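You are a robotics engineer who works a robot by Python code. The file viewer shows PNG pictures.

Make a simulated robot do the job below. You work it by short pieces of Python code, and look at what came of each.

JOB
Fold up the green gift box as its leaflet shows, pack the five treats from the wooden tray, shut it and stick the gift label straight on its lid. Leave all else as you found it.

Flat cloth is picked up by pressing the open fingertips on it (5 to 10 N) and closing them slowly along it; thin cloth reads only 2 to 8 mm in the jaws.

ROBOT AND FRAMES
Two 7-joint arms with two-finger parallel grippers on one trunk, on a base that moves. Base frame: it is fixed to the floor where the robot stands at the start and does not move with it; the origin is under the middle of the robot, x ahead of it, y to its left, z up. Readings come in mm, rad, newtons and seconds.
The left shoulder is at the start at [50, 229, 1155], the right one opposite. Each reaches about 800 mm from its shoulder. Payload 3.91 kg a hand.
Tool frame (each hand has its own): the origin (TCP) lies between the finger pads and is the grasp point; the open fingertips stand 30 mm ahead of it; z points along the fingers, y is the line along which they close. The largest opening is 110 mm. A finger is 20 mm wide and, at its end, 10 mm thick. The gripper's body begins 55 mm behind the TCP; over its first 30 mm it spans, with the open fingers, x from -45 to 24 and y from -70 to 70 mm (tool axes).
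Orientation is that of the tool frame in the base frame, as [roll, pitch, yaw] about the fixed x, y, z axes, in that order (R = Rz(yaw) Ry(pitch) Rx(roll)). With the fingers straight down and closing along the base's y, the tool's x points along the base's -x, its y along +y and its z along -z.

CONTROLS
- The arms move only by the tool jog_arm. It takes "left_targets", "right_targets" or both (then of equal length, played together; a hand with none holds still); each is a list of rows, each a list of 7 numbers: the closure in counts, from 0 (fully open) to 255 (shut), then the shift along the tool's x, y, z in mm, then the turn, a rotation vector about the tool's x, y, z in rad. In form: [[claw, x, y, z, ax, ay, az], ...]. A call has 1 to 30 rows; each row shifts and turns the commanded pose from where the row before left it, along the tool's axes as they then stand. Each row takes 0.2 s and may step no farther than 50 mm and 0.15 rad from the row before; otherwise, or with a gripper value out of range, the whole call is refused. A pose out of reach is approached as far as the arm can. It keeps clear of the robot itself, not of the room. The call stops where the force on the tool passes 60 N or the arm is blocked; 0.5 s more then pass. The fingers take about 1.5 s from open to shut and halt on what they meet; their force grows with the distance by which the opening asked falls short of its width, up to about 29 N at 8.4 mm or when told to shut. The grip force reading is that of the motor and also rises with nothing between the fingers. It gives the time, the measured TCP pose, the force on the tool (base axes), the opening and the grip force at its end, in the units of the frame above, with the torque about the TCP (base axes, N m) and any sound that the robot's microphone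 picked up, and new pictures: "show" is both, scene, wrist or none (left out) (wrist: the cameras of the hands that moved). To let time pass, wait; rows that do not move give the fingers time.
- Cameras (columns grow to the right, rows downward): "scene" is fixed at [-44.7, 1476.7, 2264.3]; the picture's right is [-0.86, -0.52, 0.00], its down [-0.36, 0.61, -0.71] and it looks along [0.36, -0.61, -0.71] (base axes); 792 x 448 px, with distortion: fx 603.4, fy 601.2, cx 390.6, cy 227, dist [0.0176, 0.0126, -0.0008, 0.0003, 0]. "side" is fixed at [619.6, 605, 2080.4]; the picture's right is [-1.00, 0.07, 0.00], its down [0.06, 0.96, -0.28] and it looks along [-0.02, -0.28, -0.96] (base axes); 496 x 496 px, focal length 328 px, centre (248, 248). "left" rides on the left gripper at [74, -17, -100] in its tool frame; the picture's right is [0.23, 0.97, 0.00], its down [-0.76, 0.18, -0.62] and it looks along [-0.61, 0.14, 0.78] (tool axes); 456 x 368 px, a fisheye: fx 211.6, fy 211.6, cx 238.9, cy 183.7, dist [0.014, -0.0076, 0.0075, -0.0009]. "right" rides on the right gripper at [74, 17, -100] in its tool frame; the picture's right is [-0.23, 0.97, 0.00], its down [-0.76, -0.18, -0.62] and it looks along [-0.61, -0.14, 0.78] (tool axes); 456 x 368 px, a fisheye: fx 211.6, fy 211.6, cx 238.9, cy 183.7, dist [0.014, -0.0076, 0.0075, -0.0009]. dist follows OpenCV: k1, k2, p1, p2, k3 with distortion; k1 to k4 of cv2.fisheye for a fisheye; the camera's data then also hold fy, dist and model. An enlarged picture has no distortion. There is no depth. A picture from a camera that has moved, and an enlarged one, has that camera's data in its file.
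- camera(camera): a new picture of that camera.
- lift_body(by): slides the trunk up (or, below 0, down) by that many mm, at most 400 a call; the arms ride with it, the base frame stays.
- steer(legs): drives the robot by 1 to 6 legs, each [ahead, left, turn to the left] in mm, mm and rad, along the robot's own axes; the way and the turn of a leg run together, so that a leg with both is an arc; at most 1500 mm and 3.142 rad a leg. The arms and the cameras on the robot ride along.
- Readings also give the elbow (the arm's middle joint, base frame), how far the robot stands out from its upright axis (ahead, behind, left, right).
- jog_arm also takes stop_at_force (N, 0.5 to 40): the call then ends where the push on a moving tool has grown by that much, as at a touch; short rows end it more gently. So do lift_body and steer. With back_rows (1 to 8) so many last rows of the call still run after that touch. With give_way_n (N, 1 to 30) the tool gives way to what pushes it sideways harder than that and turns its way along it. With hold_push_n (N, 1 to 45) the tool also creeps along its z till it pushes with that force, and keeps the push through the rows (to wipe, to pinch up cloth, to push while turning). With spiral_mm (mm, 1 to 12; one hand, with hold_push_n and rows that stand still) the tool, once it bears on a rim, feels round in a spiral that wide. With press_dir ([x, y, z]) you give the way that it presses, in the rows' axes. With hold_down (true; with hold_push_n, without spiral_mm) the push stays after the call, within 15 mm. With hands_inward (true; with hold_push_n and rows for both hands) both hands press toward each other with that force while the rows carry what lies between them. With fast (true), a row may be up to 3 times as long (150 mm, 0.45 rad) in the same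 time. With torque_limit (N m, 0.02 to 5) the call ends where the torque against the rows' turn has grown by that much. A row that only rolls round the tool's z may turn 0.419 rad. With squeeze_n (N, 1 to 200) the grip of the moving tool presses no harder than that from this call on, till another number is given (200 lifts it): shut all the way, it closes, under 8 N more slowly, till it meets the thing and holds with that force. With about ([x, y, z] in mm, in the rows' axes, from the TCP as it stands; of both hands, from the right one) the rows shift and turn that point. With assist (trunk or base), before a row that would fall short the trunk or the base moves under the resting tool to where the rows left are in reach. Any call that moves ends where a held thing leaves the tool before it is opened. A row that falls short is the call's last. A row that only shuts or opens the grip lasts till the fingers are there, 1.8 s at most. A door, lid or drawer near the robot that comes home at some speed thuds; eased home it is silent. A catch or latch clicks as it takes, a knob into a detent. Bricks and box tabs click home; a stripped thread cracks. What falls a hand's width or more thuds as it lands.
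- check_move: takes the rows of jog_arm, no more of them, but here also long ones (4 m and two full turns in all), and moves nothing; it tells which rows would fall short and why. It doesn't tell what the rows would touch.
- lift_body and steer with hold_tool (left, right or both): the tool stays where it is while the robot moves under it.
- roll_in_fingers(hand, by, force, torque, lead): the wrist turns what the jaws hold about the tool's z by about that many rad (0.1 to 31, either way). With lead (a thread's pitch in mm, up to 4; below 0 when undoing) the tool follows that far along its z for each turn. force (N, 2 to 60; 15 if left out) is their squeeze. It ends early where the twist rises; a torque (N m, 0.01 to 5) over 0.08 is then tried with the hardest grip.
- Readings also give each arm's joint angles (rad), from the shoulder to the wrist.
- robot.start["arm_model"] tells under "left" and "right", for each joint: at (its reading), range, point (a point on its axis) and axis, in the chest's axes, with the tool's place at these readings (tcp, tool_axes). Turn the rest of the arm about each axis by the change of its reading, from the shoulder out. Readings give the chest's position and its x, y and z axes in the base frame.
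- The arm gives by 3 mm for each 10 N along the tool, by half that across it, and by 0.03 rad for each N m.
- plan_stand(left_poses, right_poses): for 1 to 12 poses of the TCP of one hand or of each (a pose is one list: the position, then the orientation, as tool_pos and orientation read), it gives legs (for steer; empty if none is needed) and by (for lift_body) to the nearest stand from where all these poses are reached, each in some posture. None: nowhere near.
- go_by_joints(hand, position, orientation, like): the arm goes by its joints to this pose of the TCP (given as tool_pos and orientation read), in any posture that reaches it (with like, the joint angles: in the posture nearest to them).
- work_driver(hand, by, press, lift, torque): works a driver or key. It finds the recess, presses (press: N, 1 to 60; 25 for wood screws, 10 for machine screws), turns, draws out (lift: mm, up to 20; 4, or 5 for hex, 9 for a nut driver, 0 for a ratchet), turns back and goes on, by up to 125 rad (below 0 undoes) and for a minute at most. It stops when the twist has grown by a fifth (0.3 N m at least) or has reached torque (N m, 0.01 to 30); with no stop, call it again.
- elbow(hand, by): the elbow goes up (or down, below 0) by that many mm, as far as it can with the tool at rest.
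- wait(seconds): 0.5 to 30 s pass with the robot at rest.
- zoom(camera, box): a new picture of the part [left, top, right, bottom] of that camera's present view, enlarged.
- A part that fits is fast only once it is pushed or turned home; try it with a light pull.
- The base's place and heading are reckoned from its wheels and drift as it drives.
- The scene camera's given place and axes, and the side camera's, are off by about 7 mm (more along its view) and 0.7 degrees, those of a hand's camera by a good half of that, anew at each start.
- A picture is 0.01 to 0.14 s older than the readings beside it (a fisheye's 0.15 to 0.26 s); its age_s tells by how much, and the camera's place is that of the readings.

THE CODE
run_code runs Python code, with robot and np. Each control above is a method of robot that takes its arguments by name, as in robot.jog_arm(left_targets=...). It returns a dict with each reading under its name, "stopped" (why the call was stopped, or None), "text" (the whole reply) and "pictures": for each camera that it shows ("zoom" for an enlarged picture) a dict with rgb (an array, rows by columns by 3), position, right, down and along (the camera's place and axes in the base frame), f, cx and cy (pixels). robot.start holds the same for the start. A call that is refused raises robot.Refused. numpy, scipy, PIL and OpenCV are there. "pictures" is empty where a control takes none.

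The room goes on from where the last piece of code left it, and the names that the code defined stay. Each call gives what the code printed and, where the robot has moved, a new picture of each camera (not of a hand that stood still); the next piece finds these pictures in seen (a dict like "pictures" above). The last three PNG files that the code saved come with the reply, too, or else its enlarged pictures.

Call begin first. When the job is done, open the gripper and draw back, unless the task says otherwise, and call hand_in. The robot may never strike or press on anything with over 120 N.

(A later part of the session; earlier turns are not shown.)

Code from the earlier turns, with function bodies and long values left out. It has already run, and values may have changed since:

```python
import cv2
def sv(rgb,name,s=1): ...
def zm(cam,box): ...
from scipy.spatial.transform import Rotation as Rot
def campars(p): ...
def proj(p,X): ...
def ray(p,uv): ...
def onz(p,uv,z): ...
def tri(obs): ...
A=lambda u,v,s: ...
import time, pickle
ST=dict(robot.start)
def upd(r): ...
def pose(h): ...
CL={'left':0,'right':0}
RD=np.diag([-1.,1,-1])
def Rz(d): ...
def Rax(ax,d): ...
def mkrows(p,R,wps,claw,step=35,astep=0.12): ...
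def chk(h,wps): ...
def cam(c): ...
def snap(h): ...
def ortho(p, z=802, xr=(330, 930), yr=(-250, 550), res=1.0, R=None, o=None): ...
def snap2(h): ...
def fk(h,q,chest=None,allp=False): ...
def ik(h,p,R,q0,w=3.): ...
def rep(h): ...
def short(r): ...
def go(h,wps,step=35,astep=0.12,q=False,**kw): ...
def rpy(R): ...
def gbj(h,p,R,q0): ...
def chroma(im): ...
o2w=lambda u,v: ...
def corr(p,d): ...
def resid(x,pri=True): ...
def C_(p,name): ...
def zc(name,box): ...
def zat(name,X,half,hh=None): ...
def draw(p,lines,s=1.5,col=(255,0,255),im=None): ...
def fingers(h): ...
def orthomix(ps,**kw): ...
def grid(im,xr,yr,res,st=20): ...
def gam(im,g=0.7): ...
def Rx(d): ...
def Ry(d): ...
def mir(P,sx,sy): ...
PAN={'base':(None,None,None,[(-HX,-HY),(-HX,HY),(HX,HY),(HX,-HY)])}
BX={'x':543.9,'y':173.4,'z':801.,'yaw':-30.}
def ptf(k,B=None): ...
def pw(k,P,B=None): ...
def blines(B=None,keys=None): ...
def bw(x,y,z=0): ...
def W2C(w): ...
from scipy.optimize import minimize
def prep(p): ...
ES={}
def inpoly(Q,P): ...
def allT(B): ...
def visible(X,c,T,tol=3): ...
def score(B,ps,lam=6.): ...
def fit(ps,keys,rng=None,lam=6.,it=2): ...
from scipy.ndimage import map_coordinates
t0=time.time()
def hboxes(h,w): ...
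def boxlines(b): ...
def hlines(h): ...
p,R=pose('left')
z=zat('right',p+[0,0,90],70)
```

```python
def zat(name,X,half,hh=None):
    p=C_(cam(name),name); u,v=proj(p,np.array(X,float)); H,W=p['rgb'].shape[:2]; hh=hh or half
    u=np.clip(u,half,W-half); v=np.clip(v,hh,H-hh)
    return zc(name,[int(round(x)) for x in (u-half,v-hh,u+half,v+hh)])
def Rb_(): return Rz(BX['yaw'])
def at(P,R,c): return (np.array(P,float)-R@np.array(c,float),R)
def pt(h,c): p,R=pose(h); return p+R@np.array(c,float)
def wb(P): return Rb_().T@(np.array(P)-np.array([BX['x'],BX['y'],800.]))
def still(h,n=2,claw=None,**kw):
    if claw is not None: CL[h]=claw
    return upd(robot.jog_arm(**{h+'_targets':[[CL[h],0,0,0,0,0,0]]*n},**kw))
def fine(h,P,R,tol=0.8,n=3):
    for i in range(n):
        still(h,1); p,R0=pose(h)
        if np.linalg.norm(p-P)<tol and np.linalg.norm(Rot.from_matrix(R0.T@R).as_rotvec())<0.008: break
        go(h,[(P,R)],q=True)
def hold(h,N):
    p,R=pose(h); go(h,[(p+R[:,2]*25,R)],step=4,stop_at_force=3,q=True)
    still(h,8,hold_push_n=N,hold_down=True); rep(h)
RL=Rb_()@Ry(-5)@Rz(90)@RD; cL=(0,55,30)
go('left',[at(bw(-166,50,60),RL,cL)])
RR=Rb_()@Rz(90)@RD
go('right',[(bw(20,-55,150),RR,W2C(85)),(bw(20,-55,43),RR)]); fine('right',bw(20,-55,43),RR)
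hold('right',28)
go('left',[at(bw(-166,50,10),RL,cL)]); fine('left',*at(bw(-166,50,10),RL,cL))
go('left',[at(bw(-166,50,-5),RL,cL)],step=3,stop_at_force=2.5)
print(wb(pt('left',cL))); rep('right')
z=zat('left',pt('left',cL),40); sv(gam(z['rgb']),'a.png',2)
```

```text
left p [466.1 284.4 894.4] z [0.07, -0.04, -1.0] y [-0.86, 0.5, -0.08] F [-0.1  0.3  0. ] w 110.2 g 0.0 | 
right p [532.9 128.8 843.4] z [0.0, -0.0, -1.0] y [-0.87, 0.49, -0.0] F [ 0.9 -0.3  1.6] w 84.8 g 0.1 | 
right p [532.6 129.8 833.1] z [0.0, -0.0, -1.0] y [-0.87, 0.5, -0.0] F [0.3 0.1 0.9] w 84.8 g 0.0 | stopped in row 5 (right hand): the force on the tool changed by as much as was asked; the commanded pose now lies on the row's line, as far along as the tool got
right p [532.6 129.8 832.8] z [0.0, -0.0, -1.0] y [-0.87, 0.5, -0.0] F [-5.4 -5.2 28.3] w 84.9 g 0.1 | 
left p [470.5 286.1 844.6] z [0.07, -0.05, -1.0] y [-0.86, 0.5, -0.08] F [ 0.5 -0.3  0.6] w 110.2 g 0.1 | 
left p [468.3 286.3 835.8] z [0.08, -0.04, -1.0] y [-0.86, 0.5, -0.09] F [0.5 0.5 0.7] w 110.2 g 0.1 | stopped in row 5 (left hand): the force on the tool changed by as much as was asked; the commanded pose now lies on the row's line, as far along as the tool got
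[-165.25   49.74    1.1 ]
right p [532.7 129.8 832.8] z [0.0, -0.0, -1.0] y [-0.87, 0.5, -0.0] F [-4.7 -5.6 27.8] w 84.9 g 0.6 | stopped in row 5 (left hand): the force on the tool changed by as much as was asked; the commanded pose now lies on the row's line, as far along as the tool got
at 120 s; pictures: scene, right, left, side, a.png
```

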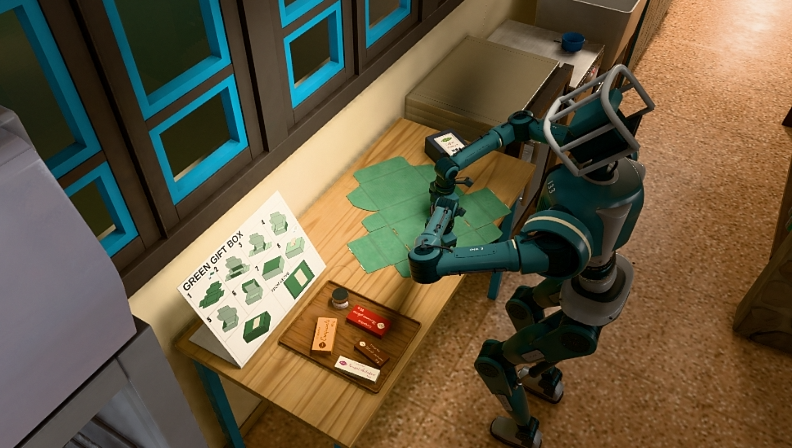

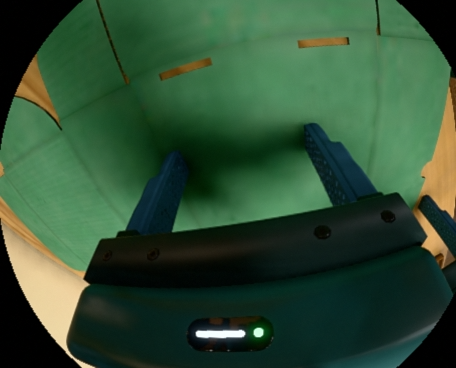

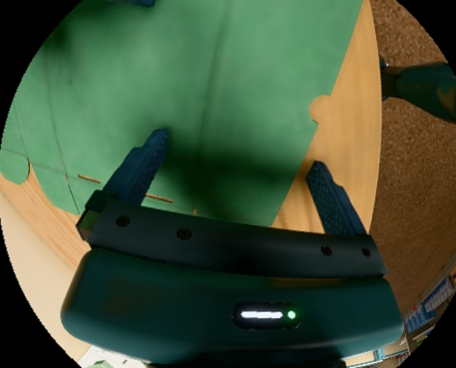

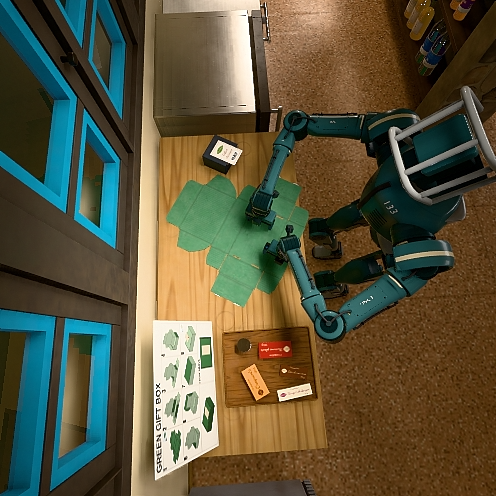

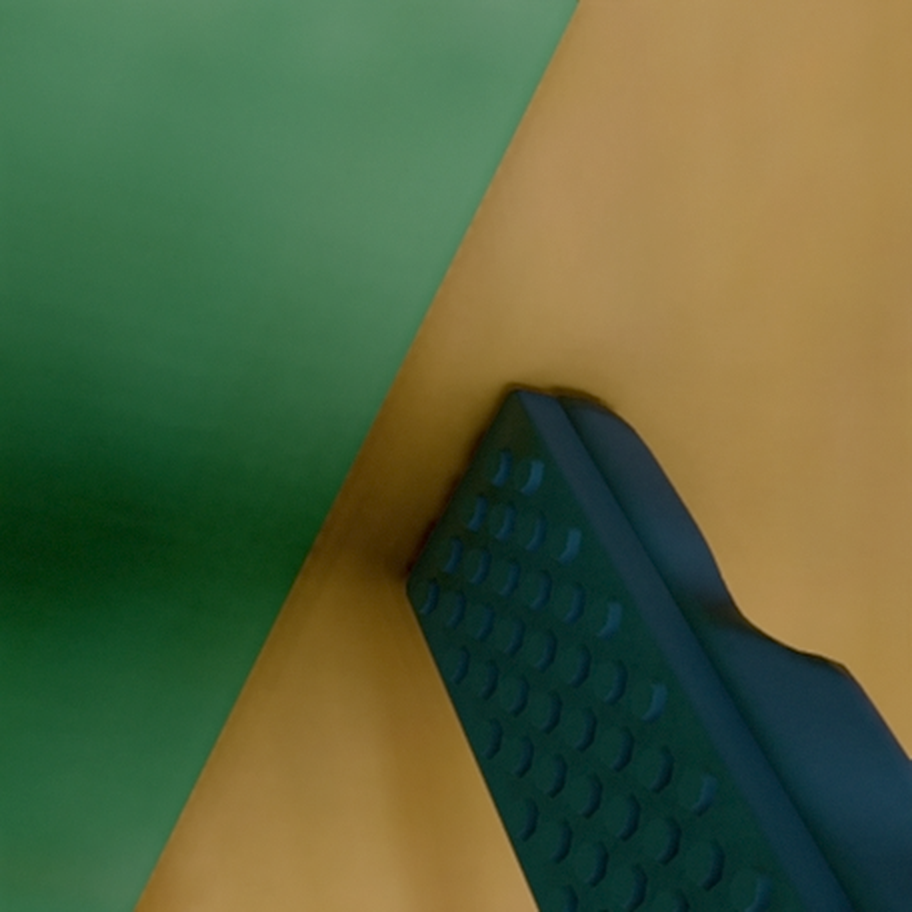

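```python
Xb=Rb_()[:,0]
p,R=pose('left')
go('left',[(p+Xb*14,R)],step=2,stop_at_force=3); print(wb(pt('left',cL)))
pd=[float(x) for x in R.T@Xb]
still('left',5,hold_push_n=6,press_dir=pd); rep('left'); print(wb(pt('left',cL)))
p,R=pose('left')
go('left',[(p+[0,0,12],R)],step=2,hold_push_n=6,press_dir=pd); print(wb(pt('left',cL)))
z=zat('left',pt('left',cL),80); sv(gam(z['rgb']),'a.png',2)
```

```text
left p [473.2 282.8 836.1] z [0.08, -0.04, -1.0] y [-0.86, 0.5, -0.09] F [-0.5 -0.5  0.4] w 110.2 g 0.1 | stopped in row 5 (left hand): the force on the tool changed by as much as was asked; the commanded pose now lies on the row's line, as far along as the tool got
[-159.26   49.13    1.4 ]
left p [476.1 282.5 835.2] z [0.07, -0.04, -1.0] y [-0.86, 0.5, -0.08] F [-3.9  3.7  1. ] w 110.2 g 0.4 | 
[-156.83   50.43    0.87]
left p [478.8 279.5 847. ] z [0.08, -0.04, -1.0] y [-0.86, 0.5, -0.09] F [-0.1 -1.  -1.1] w 110.2 g 0.1 | 
[-152.76   49.04   12.3 ]
at 124 s; pictures: scene, left, side, a.png
```

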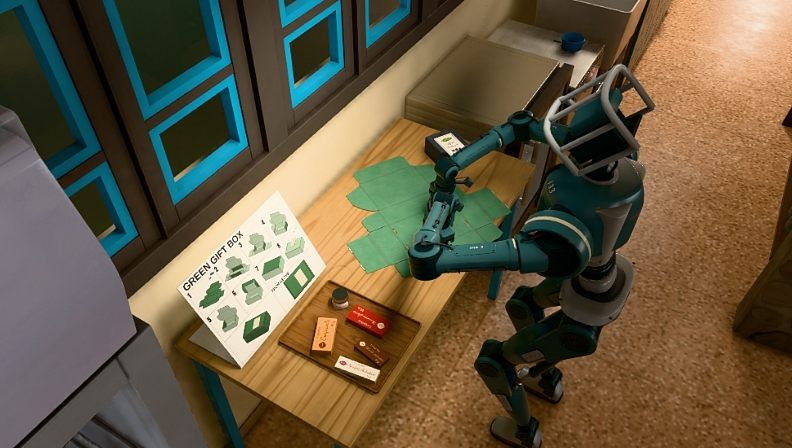

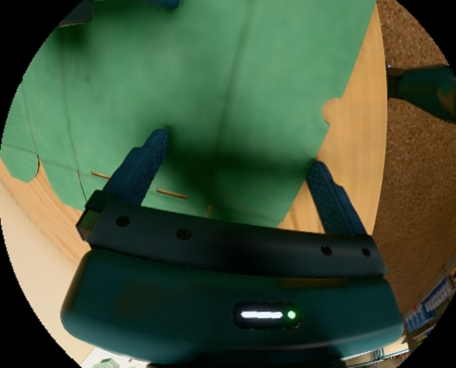

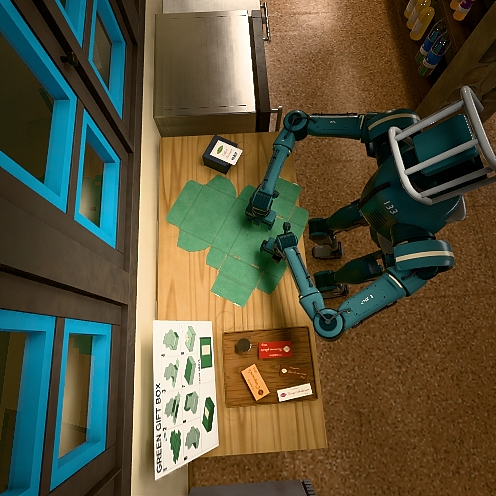

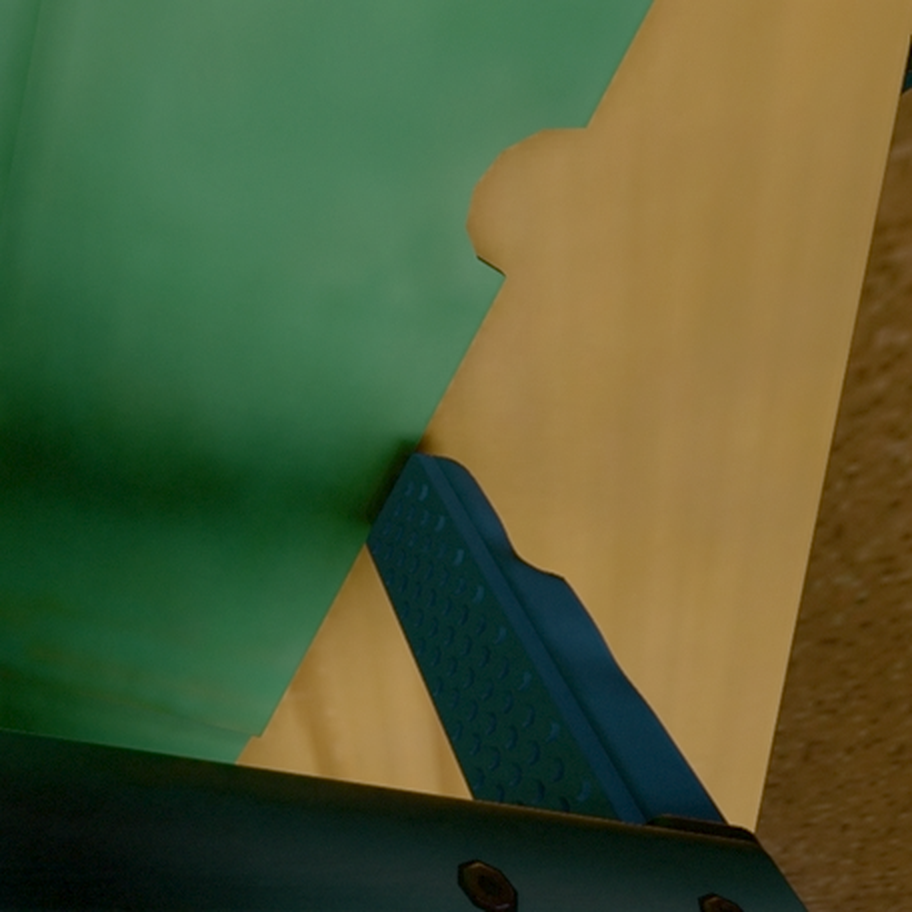

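```python
zl=zc('left',[130,20,370,220]); zr=zc('right',[230,40,456,220]); zs=zc('side',[195,160,320,315]); 
fit([zs],['x','y','yaw'])
fit([zl,zs,zr],['F'],{'F':(-2,14,1)})
sv(np.hstack([draw(zl,blines(),2),draw(zr,blines(),2)]),'a.png')
z=zat('scene',bw(-157,100,0),40); sv(gam(z['rgb']),'b.png',1.5)
```

```text
{'x': 541.9, 'y': 187.5, 'yaw': -29.7}
{'F': 5.4}
at 124 s; pictures: a.png, b.png
```

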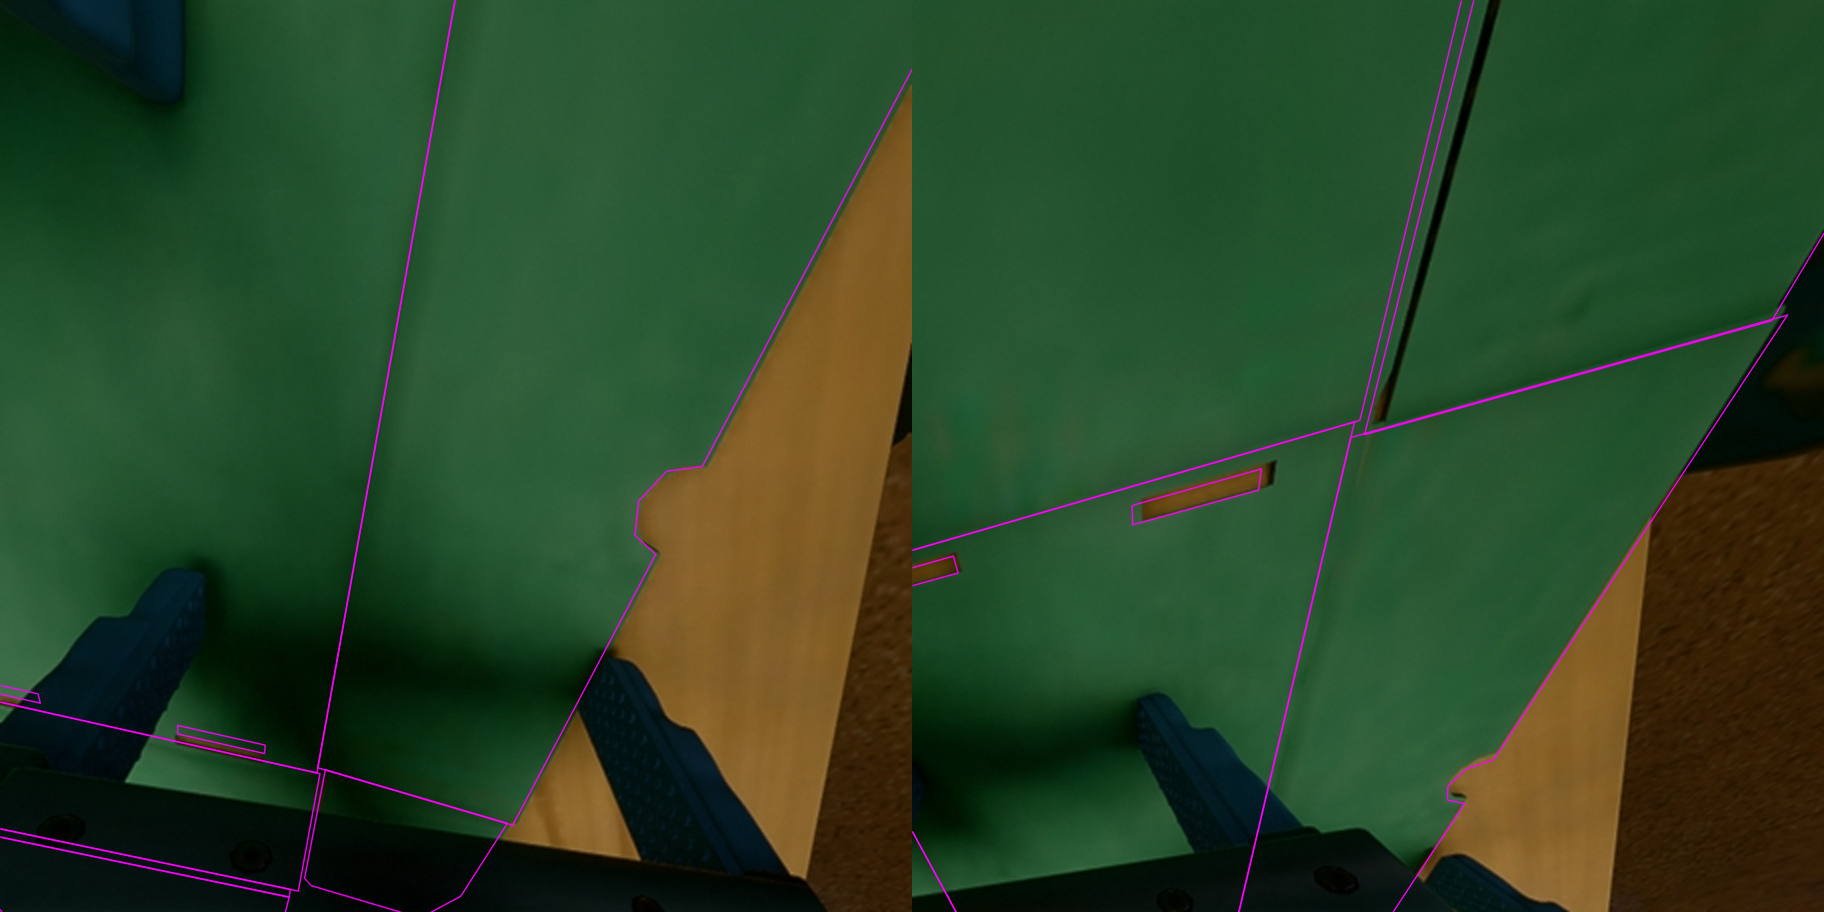

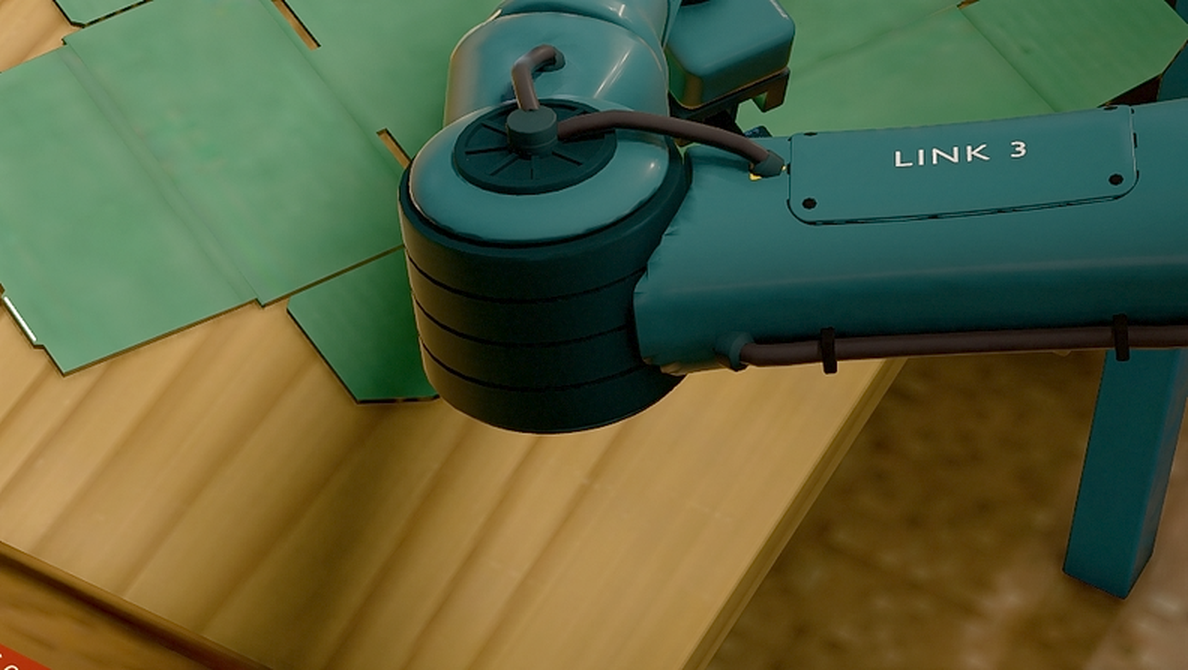

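```python
BX['z']=802.
go('left',[at(bw(-164,50,13),RL,cL),at(bw(-164,50,6),RL,cL)],step=6,q=True)
go('left',[at(bw(-164,50,-5),RL,cL)],step=2,stop_at_force=2.5,q=True); print(wb(pt('left',cL)))
p,R=pose('left')
go('left',[(p+Xb*14,R)],step=2,stop_at_force=3,q=True); print(wb(pt('left',cL)))
still('left',3,hold_push_n=5,press_dir=pd)
def Fb(h): return Rb_().T@np.array(ST[h+'_contact_force'])
print(wb(pt('left',cL)),Fb('left'))
ims=[gam(zat('left',pt('left',cL),40)['rgb'])]
for i in range(3):
    p,R=pose('left')
    go('left',[(p+[0,0,4],R),(p+[0,0,4],R)],step=2,hold_push_n=5,press_dir=pd,q=True); print(wb(pt('left',cL)),Fb('left'))
    ims.append(gam(zat('left',pt('left',cL),40)['rgb']))
sv(np.hstack(ims),'a.png')
```

```text
left p [469.9 286.4 835.3] z [0.07, -0.04, -1.0] y [-0.87, 0.49, -0.08] F [0.4 0.4 0. ] w 110.2 g 0.2 | stopped in row 5 (left hand): the force on the tool changed by as much as was asked; the commanded pose now lies on the row's line, as far along as the tool got
[-163.99   49.9     0.97]
left p [470.4 286.1 835.5] z [0.07, -0.04, -1.0] y [-0.87, 0.49, -0.08] F [ 0.7 -0.5  0.2] w 110.2 g 0.0 | stopped in row 3 (left hand): the force on the tool changed by as much as was asked; the commanded pose now lies on the row's line, as far along as the tool got
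[-163.41   49.89    1.17]
[-158.28   49.35    1.47] [-1.28  1.23  1.5 ]
[-157.2    50.18    3.18] [-4.73  1.22 -0.8 ]
[-156.39   50.43    8.42] [-2.78  0.02 -1.5 ]
[-156.06   50.46   10.87] [-2.84  0.33 -1.4 ]
at 132 s; pictures: scene, side, a.png
```

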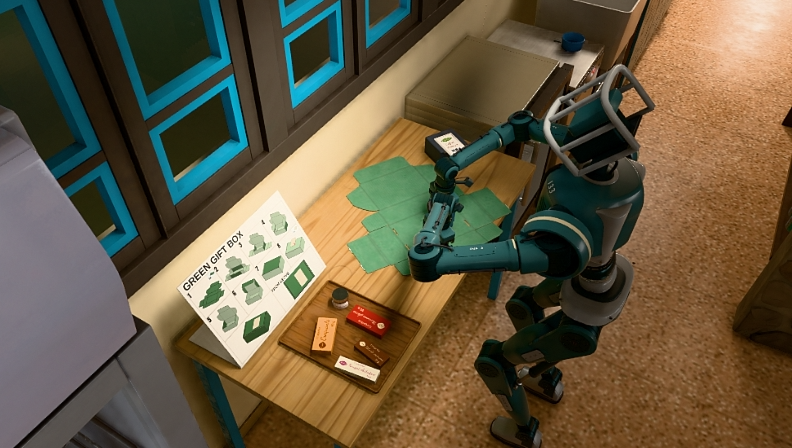

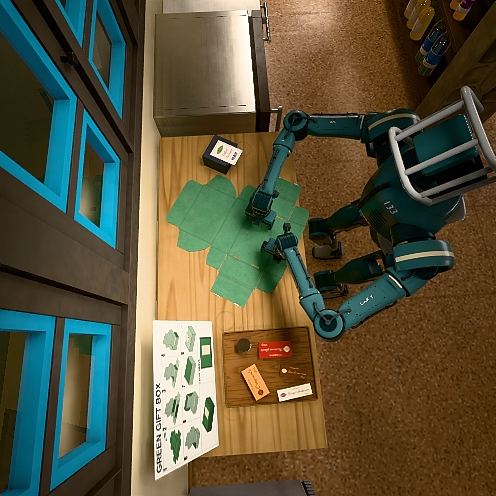

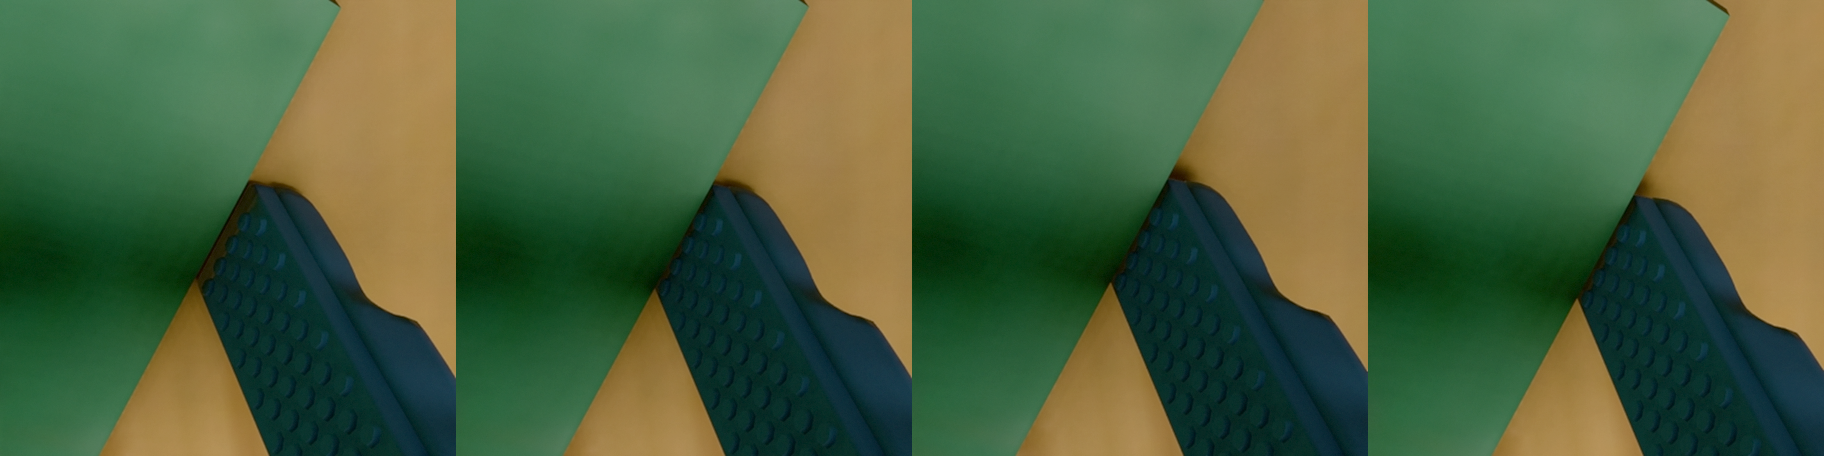

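```python
ims=[]
for i in range(4):
    p,R=pose('left'); P=pt('left',cL)
    R1=Rb_()@Ry(-5-5*(i+1))@Rz(90)@RD
    pd=[float(x) for x in R.T@Xb]
    w=at(P+[0,0,4]+Xb*0.9,R1,cL)
    go('left',[w,w],step=4,astep=0.03,hold_push_n=5,press_dir=pd,q=True); print(wb(pt('left',cL)),Fb('left'))
    ims.append(gam(zat('left',pt('left',cL),40)['rgb']))
sv(np.hstack(ims),'a.png')
```

```text
[-154.13   50.48   15.25] [-6.28  1.71 -0.2 ]
[-146.48   48.18   21.08] [-0.96 -0.55 -0.4 ]
[-139.78   49.59   27.28] [-0.53 -0.07  0.2 ]
[-130.89   49.79   30.12] [-0.11 -0.41 -0.4 ]
at 138 s; pictures: scene, left, side, a.png
```

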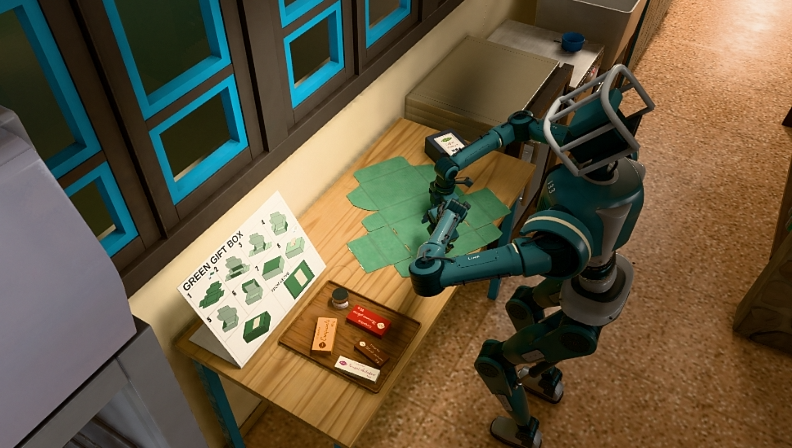

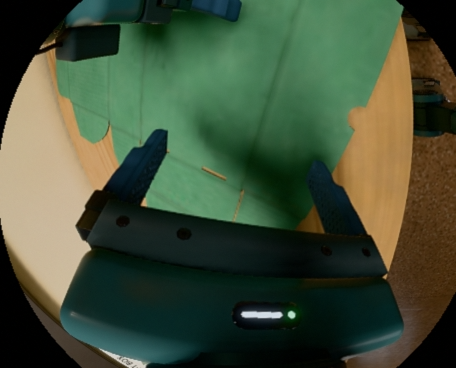

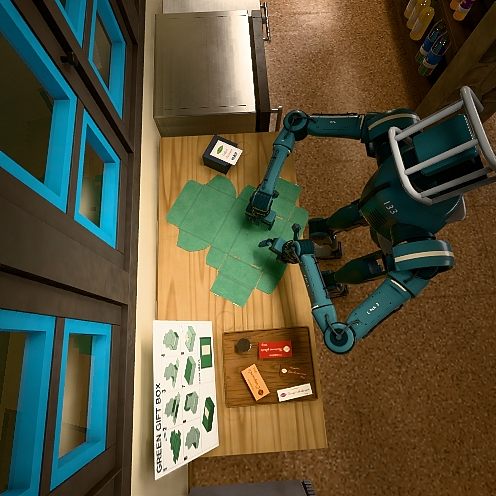

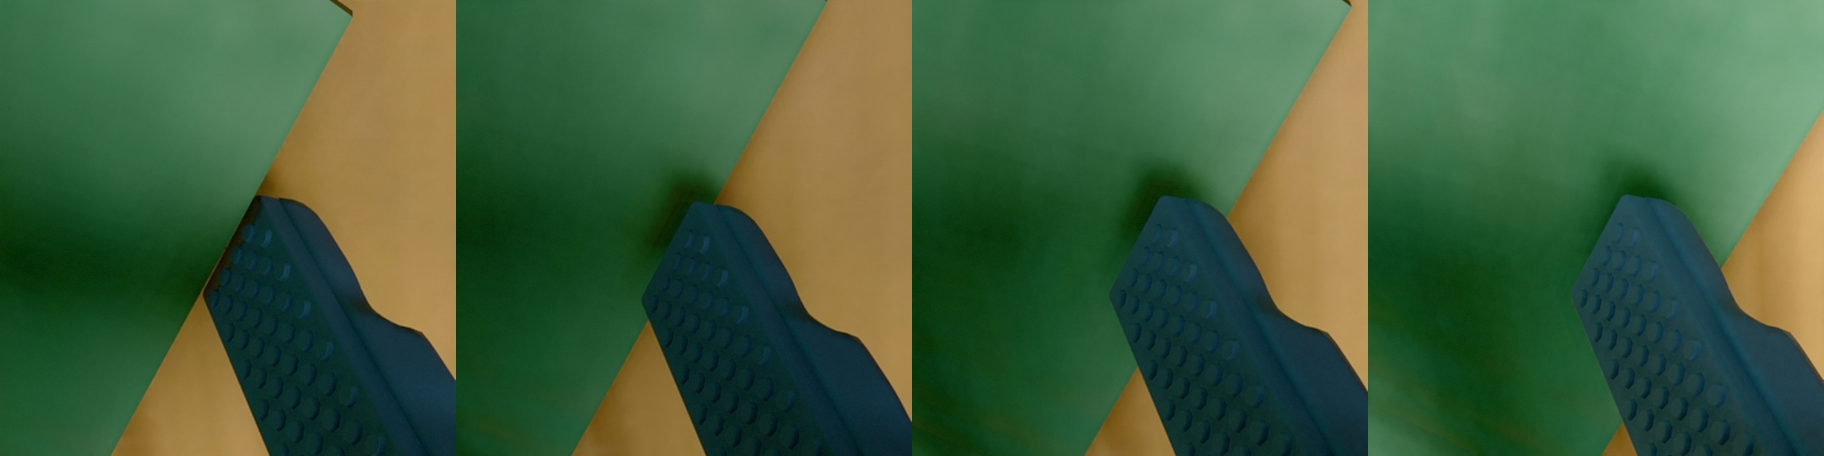

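```python
zl=zc('left',[200,0,420,220]); zr=zc('right',[230,40,456,220]); zs=zc('side',[235,185,315,300]); 
for ps in ([zl],[zr],[zs]): fit(ps,['F'],{'F':(-2,14,1)})
fit([zl,zs,zr],['F'],{'F':(-2,14,1)})
sv(np.hstack([draw(zl,blines(),2),draw(zr,blines(),2)]),'a.png')
z=zat('scene',bw(-157,-120,0),35); sv(np.vstack([gam(z['rgb']),draw(z,blines(),1)]),'b.png',1.3)
```

```text
{'F': -0.1}
{'F': 3.2}
{'F': -2.0}
{'F': 3.3}
at 138 s; pictures: a.png, b.png
```

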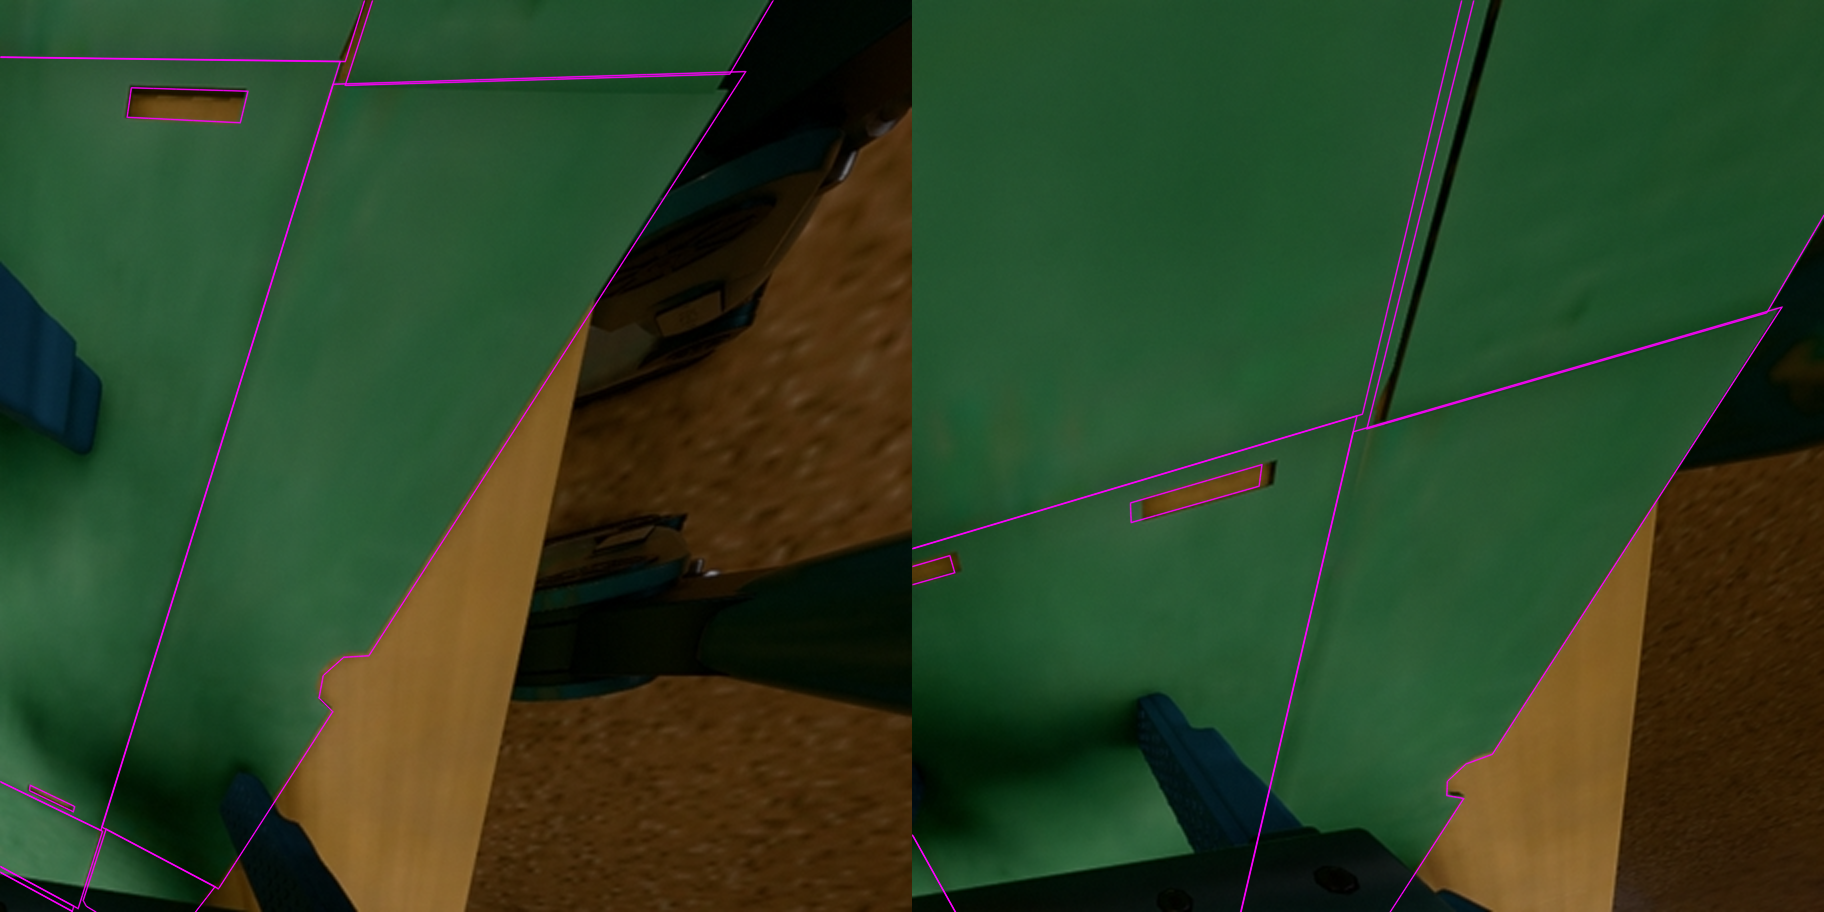

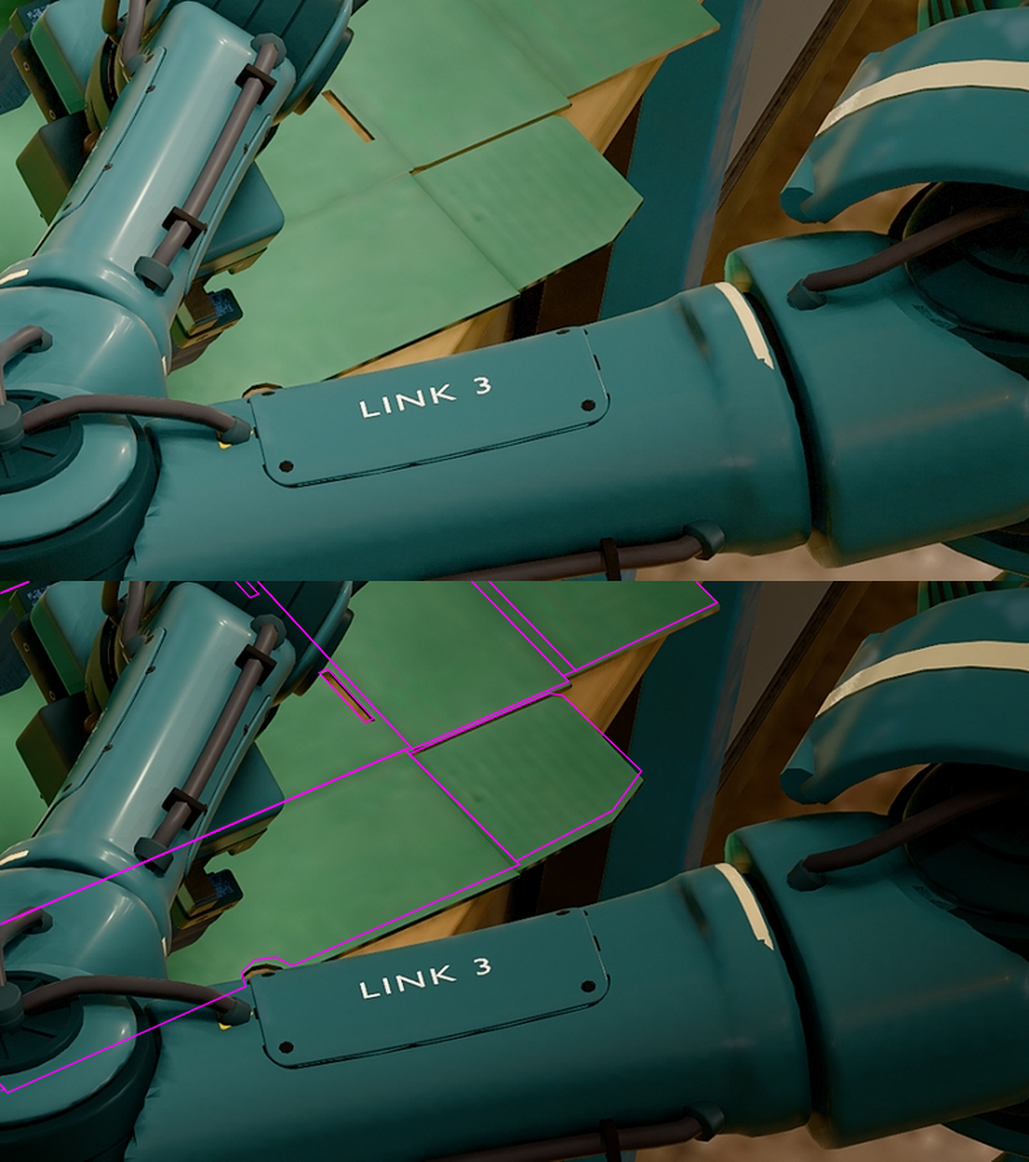

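```python
BX['F']=0.
RL=Rb_()@Ry(-2.6)@Rz(90)@RD; cL=(0,35,30)
go('left',[at(bw(-175,50,35),RL,(0,55,30))+(W2C(70),),at(bw(-175,32,25),RL,cL)],q=True)
p,R=pose('right'); go('right',[(p+[0,0,15],R),(bw(24,-20,43),RR)],q=True); fine('right',bw(24,-20,43),RR); hold('right',32)
fine('left',*at(bw(-163,32,8),RL,cL))
go('left',[at(bw(-163,32,-5),RL,cL)],step=2,stop_at_force=3,q=True); print(wb(pt('left',cL)))
p,R=pose('left'); pd=[float(x) for x in R.T@Xb]
go('left',[(p+Xb*4+[0,0,-0.6],R)],step=2,q=True); print(wb(pt('left',cL)),Fb('left'))
still('left',6,hold_push_n=14,press_dir=pd); print(wb(pt('left',cL)),Fb('left'))
ims=[gam(zat('left',pt('left',cL),40)['rgb'])]
p,R=pose('left')
go('left',[(p+Xb*78*(1-np.cos(a))+[0,0,78*np.sin(a)],R) for a in np.radians([3,7,12,17,22,27,32])],step=10,hold_push_n=14,press_dir=pd,q=True); print(wb(pt('left',cL)),Fb('left'))
ims.append(gam(zat('left',pt('left',cL),40)['rgb']))
sv(np.hstack(ims),'a.png'); rep('right')
```

```text
right p [552.  157.9 833.7] z [0.01, 0.0, -1.0] y [-0.87, 0.5, -0.0] F [0.7 0.3 0.3] w 84.8 g 0.2 | stopped in row 5 (right hand): the force on the tool changed by as much as was asked; the commanded pose now lies on the row's line, as far along as the tool got
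right p [552.2 157.8 833.3] z [0.0, 0.0, -1.0] y [-0.87, 0.5, 0.0] F [-7.3 -4.1 31.1] w 85.4 g 0.9 | 
left p [445.3 280.2 832.4] z [0.04, -0.03, -1.0] y [-0.87, 0.5, -0.05] F [-0.1 -0.5 -0.5] w 69.9 g 0.0 | stopped in row 7 (left hand): the force on the tool changed by as much as was asked; the commanded pose now lies on the row's line, as far along as the tool got
[-163.4    32.48    0.77]
[-159.75   32.64    0.17] [-2.8  -0.34  3.  ]
[-151.94   34.43    1.04] [-0.91  0.17  3.3 ]
[-117.77   34.28   40.41] [-0.27 -0.73  0.6 ]
right p [555.3 156.9 832.7] z [0.0, 0.0, -1.0] y [-0.87, 0.5, 0.0] F [ 1.4 -0.4  4.6] w 85.1 g 0.0 | stops so far: 1, the hardest at 76 N
at 155 s; hardest force stop 76 N; pictures: scene, right, left, side, a.png
```

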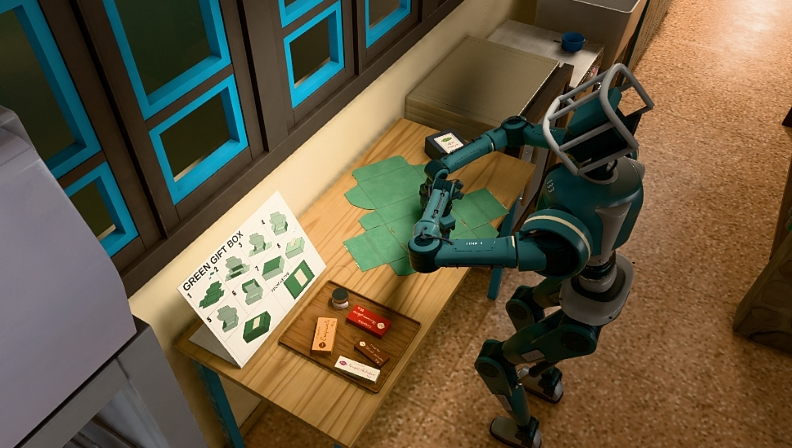

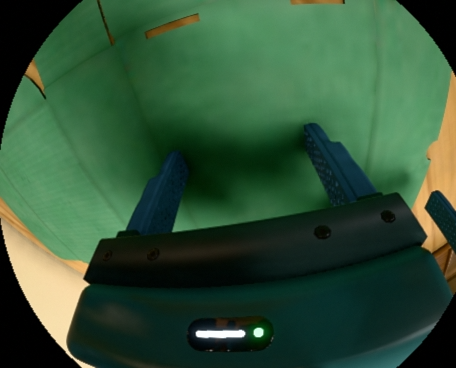

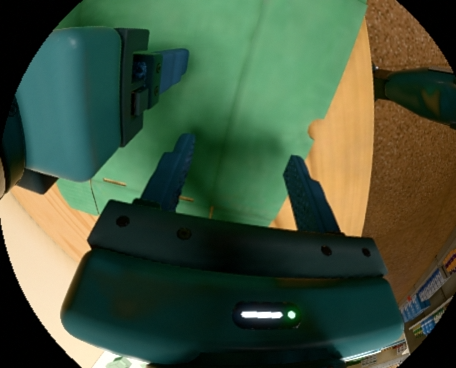

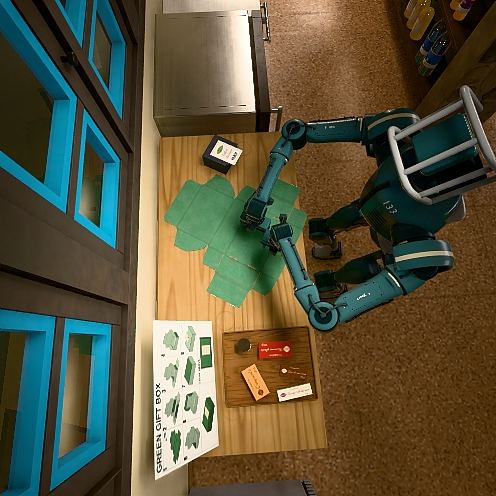

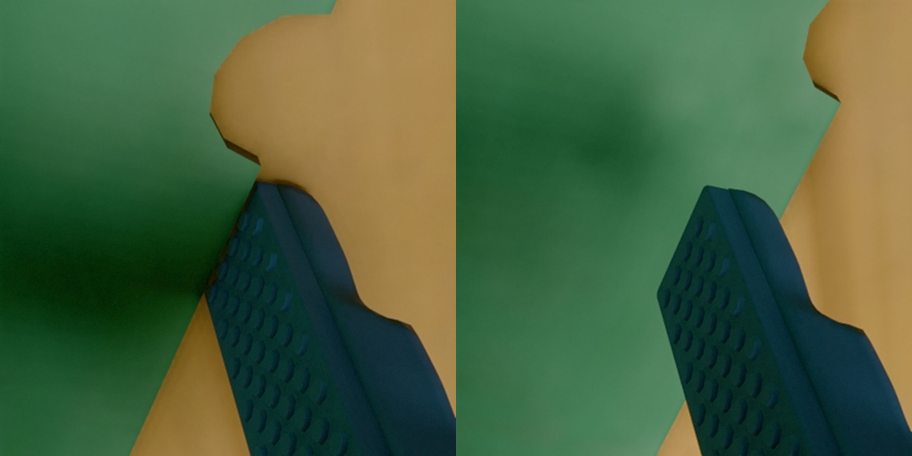

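```python
def still(h,n=2,claw=None,**kw):
    if claw is not None: CL[h]=claw
    r=upd(robot.jog_arm(**{h+'_targets':[[CL[h],0,0,0,0,0,0]]*n},**kw))
    if short(r): rep(h)
    return r
p,R=pose('left'); go('left',[(p+[-20,30,60],R),([470,470,1000],Rz(0)@RD,255)],q=True)
p,R=pose('right'); go('right',[(p+[0,0,60],R),([480,-20,950],RD,255)],q=True)
zs=zc('side',[155,160,320,315]); BX.update(x=548,y=184); fit([zs],['x','y','yaw']); sv(draw(zs,blines(),2),'a.png')
```

```text
{'x': 553.5, 'y': 190.9, 'yaw': -31.0}
at 161 s; pictures: scene, right, left, side, a.png
```

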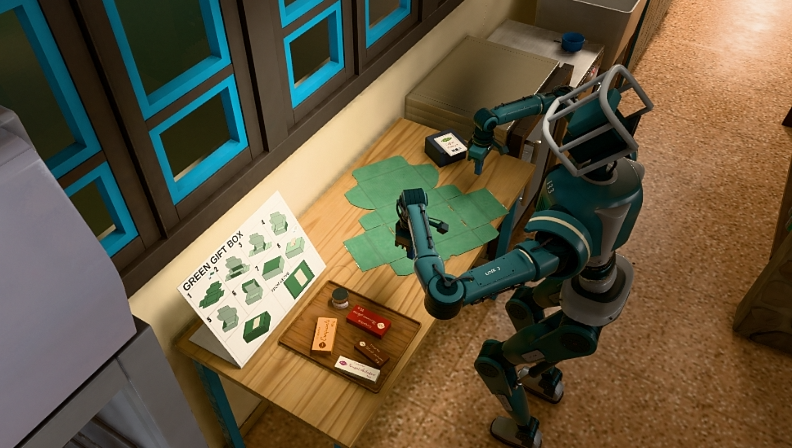

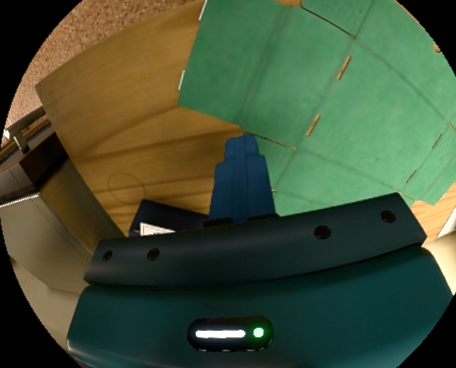

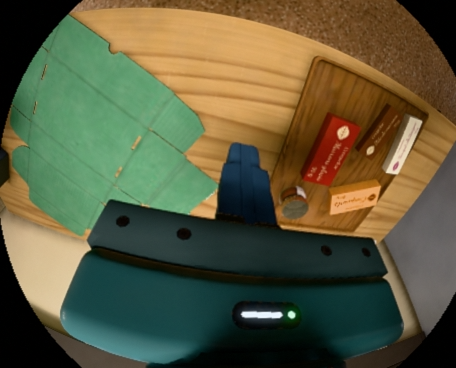

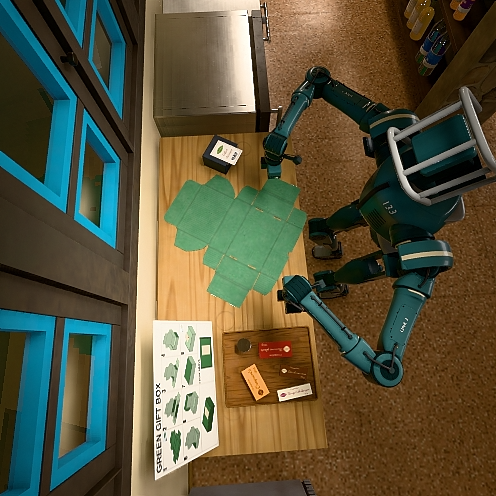

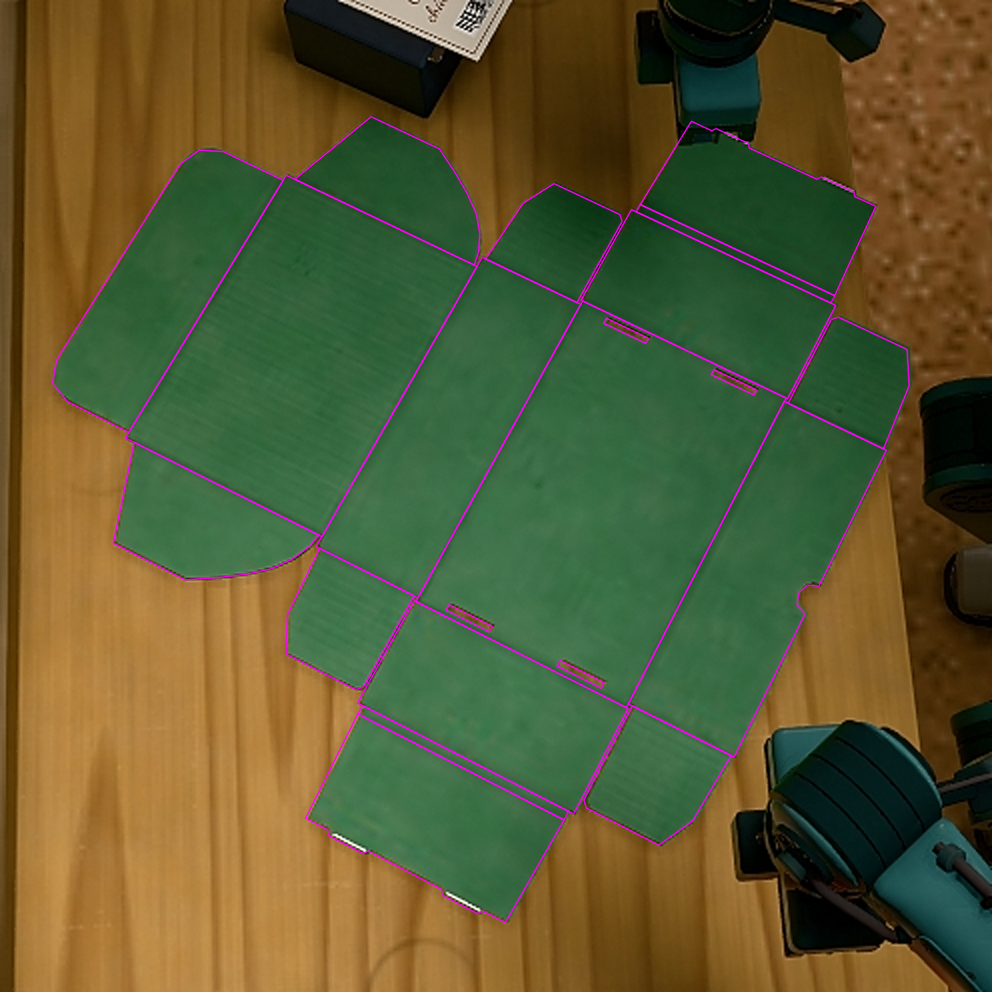

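```python
piv=bw(0,-128,0); print(piv, piv+Rz(31)@(bw(0,0)-piv))
RR=Rz(-15)@RD
go('right',[(piv+[0,0,100],RR),(piv+[0,0,42],RR)],q=True); fine('right',piv+[0,0,42],RR); hold('right',10)
RL=Rb_()@Ry(-25)@RD; cL=(10,0,30)
P0=bw(82,250,0)
chk('left',[at(P0+[0,0,60],RL,cL),at(P0+[0,0,1],RL,cL)])
go('left',[at(P0+[0,0,60],RL,cL),at(P0+[0,0,10],RL,cL)]); fine('left',*at(P0+[0,0,10],RL,cL))
go('left',[at(P0+[0,0,-5],RL,cL)],step=2,stop_at_force=3,q=True); print(wb(pt('left',cL)))
z=zat('left',pt('left',cL),70); sv(gam(z['rgb']),'a.png',1.5)
```

```text
[487.45  81.21 800.  ] [487.55 209.21 800.  ]
right p [487.   81.2 833.1] z [-0.0, 0.0, -1.0] y [0.25, 0.97, 0.0] F [0.5 0.3 1.3] w 0.3 g 22.9 | stops so far: 1, the hardest at 76 N stopped in row 5 (right hand): the force on the tool changed by as much as was asked; the commanded pose now lies on the row's line, as far along as the tool got
right p [487.   81.3 833. ] z [0.0, 0.0, -1.0] y [0.25, 0.97, 0.0] F [-1.9 -1.   9. ] w 0.3 g 22.6 | stops so far: 1, the hardest at 76 N
every row is in reach
left p [749.9 364.5 841.5] z [0.36, -0.22, -0.91] y [0.52, 0.85, 0.0] F [ 0.2  0.4 -0.2] w 0.2 g 22.3 | stops so far: 1, the hardest at 76 N
left p [749.8 365.2 831.3] z [0.36, -0.22, -0.91] y [0.51, 0.86, -0.01] F [1.  0.2 1. ] w 0.2 g 23.2 | stops so far: 1, the hardest at 76 N stopped in row 8 (left hand): the force on the tool changed by as much as was asked; the commanded pose now lies on the row's line, as far along as the tool got
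[ 81.94 250.47  -0.11]
at 174 s; pictures: scene, right, left, side, a.png
```

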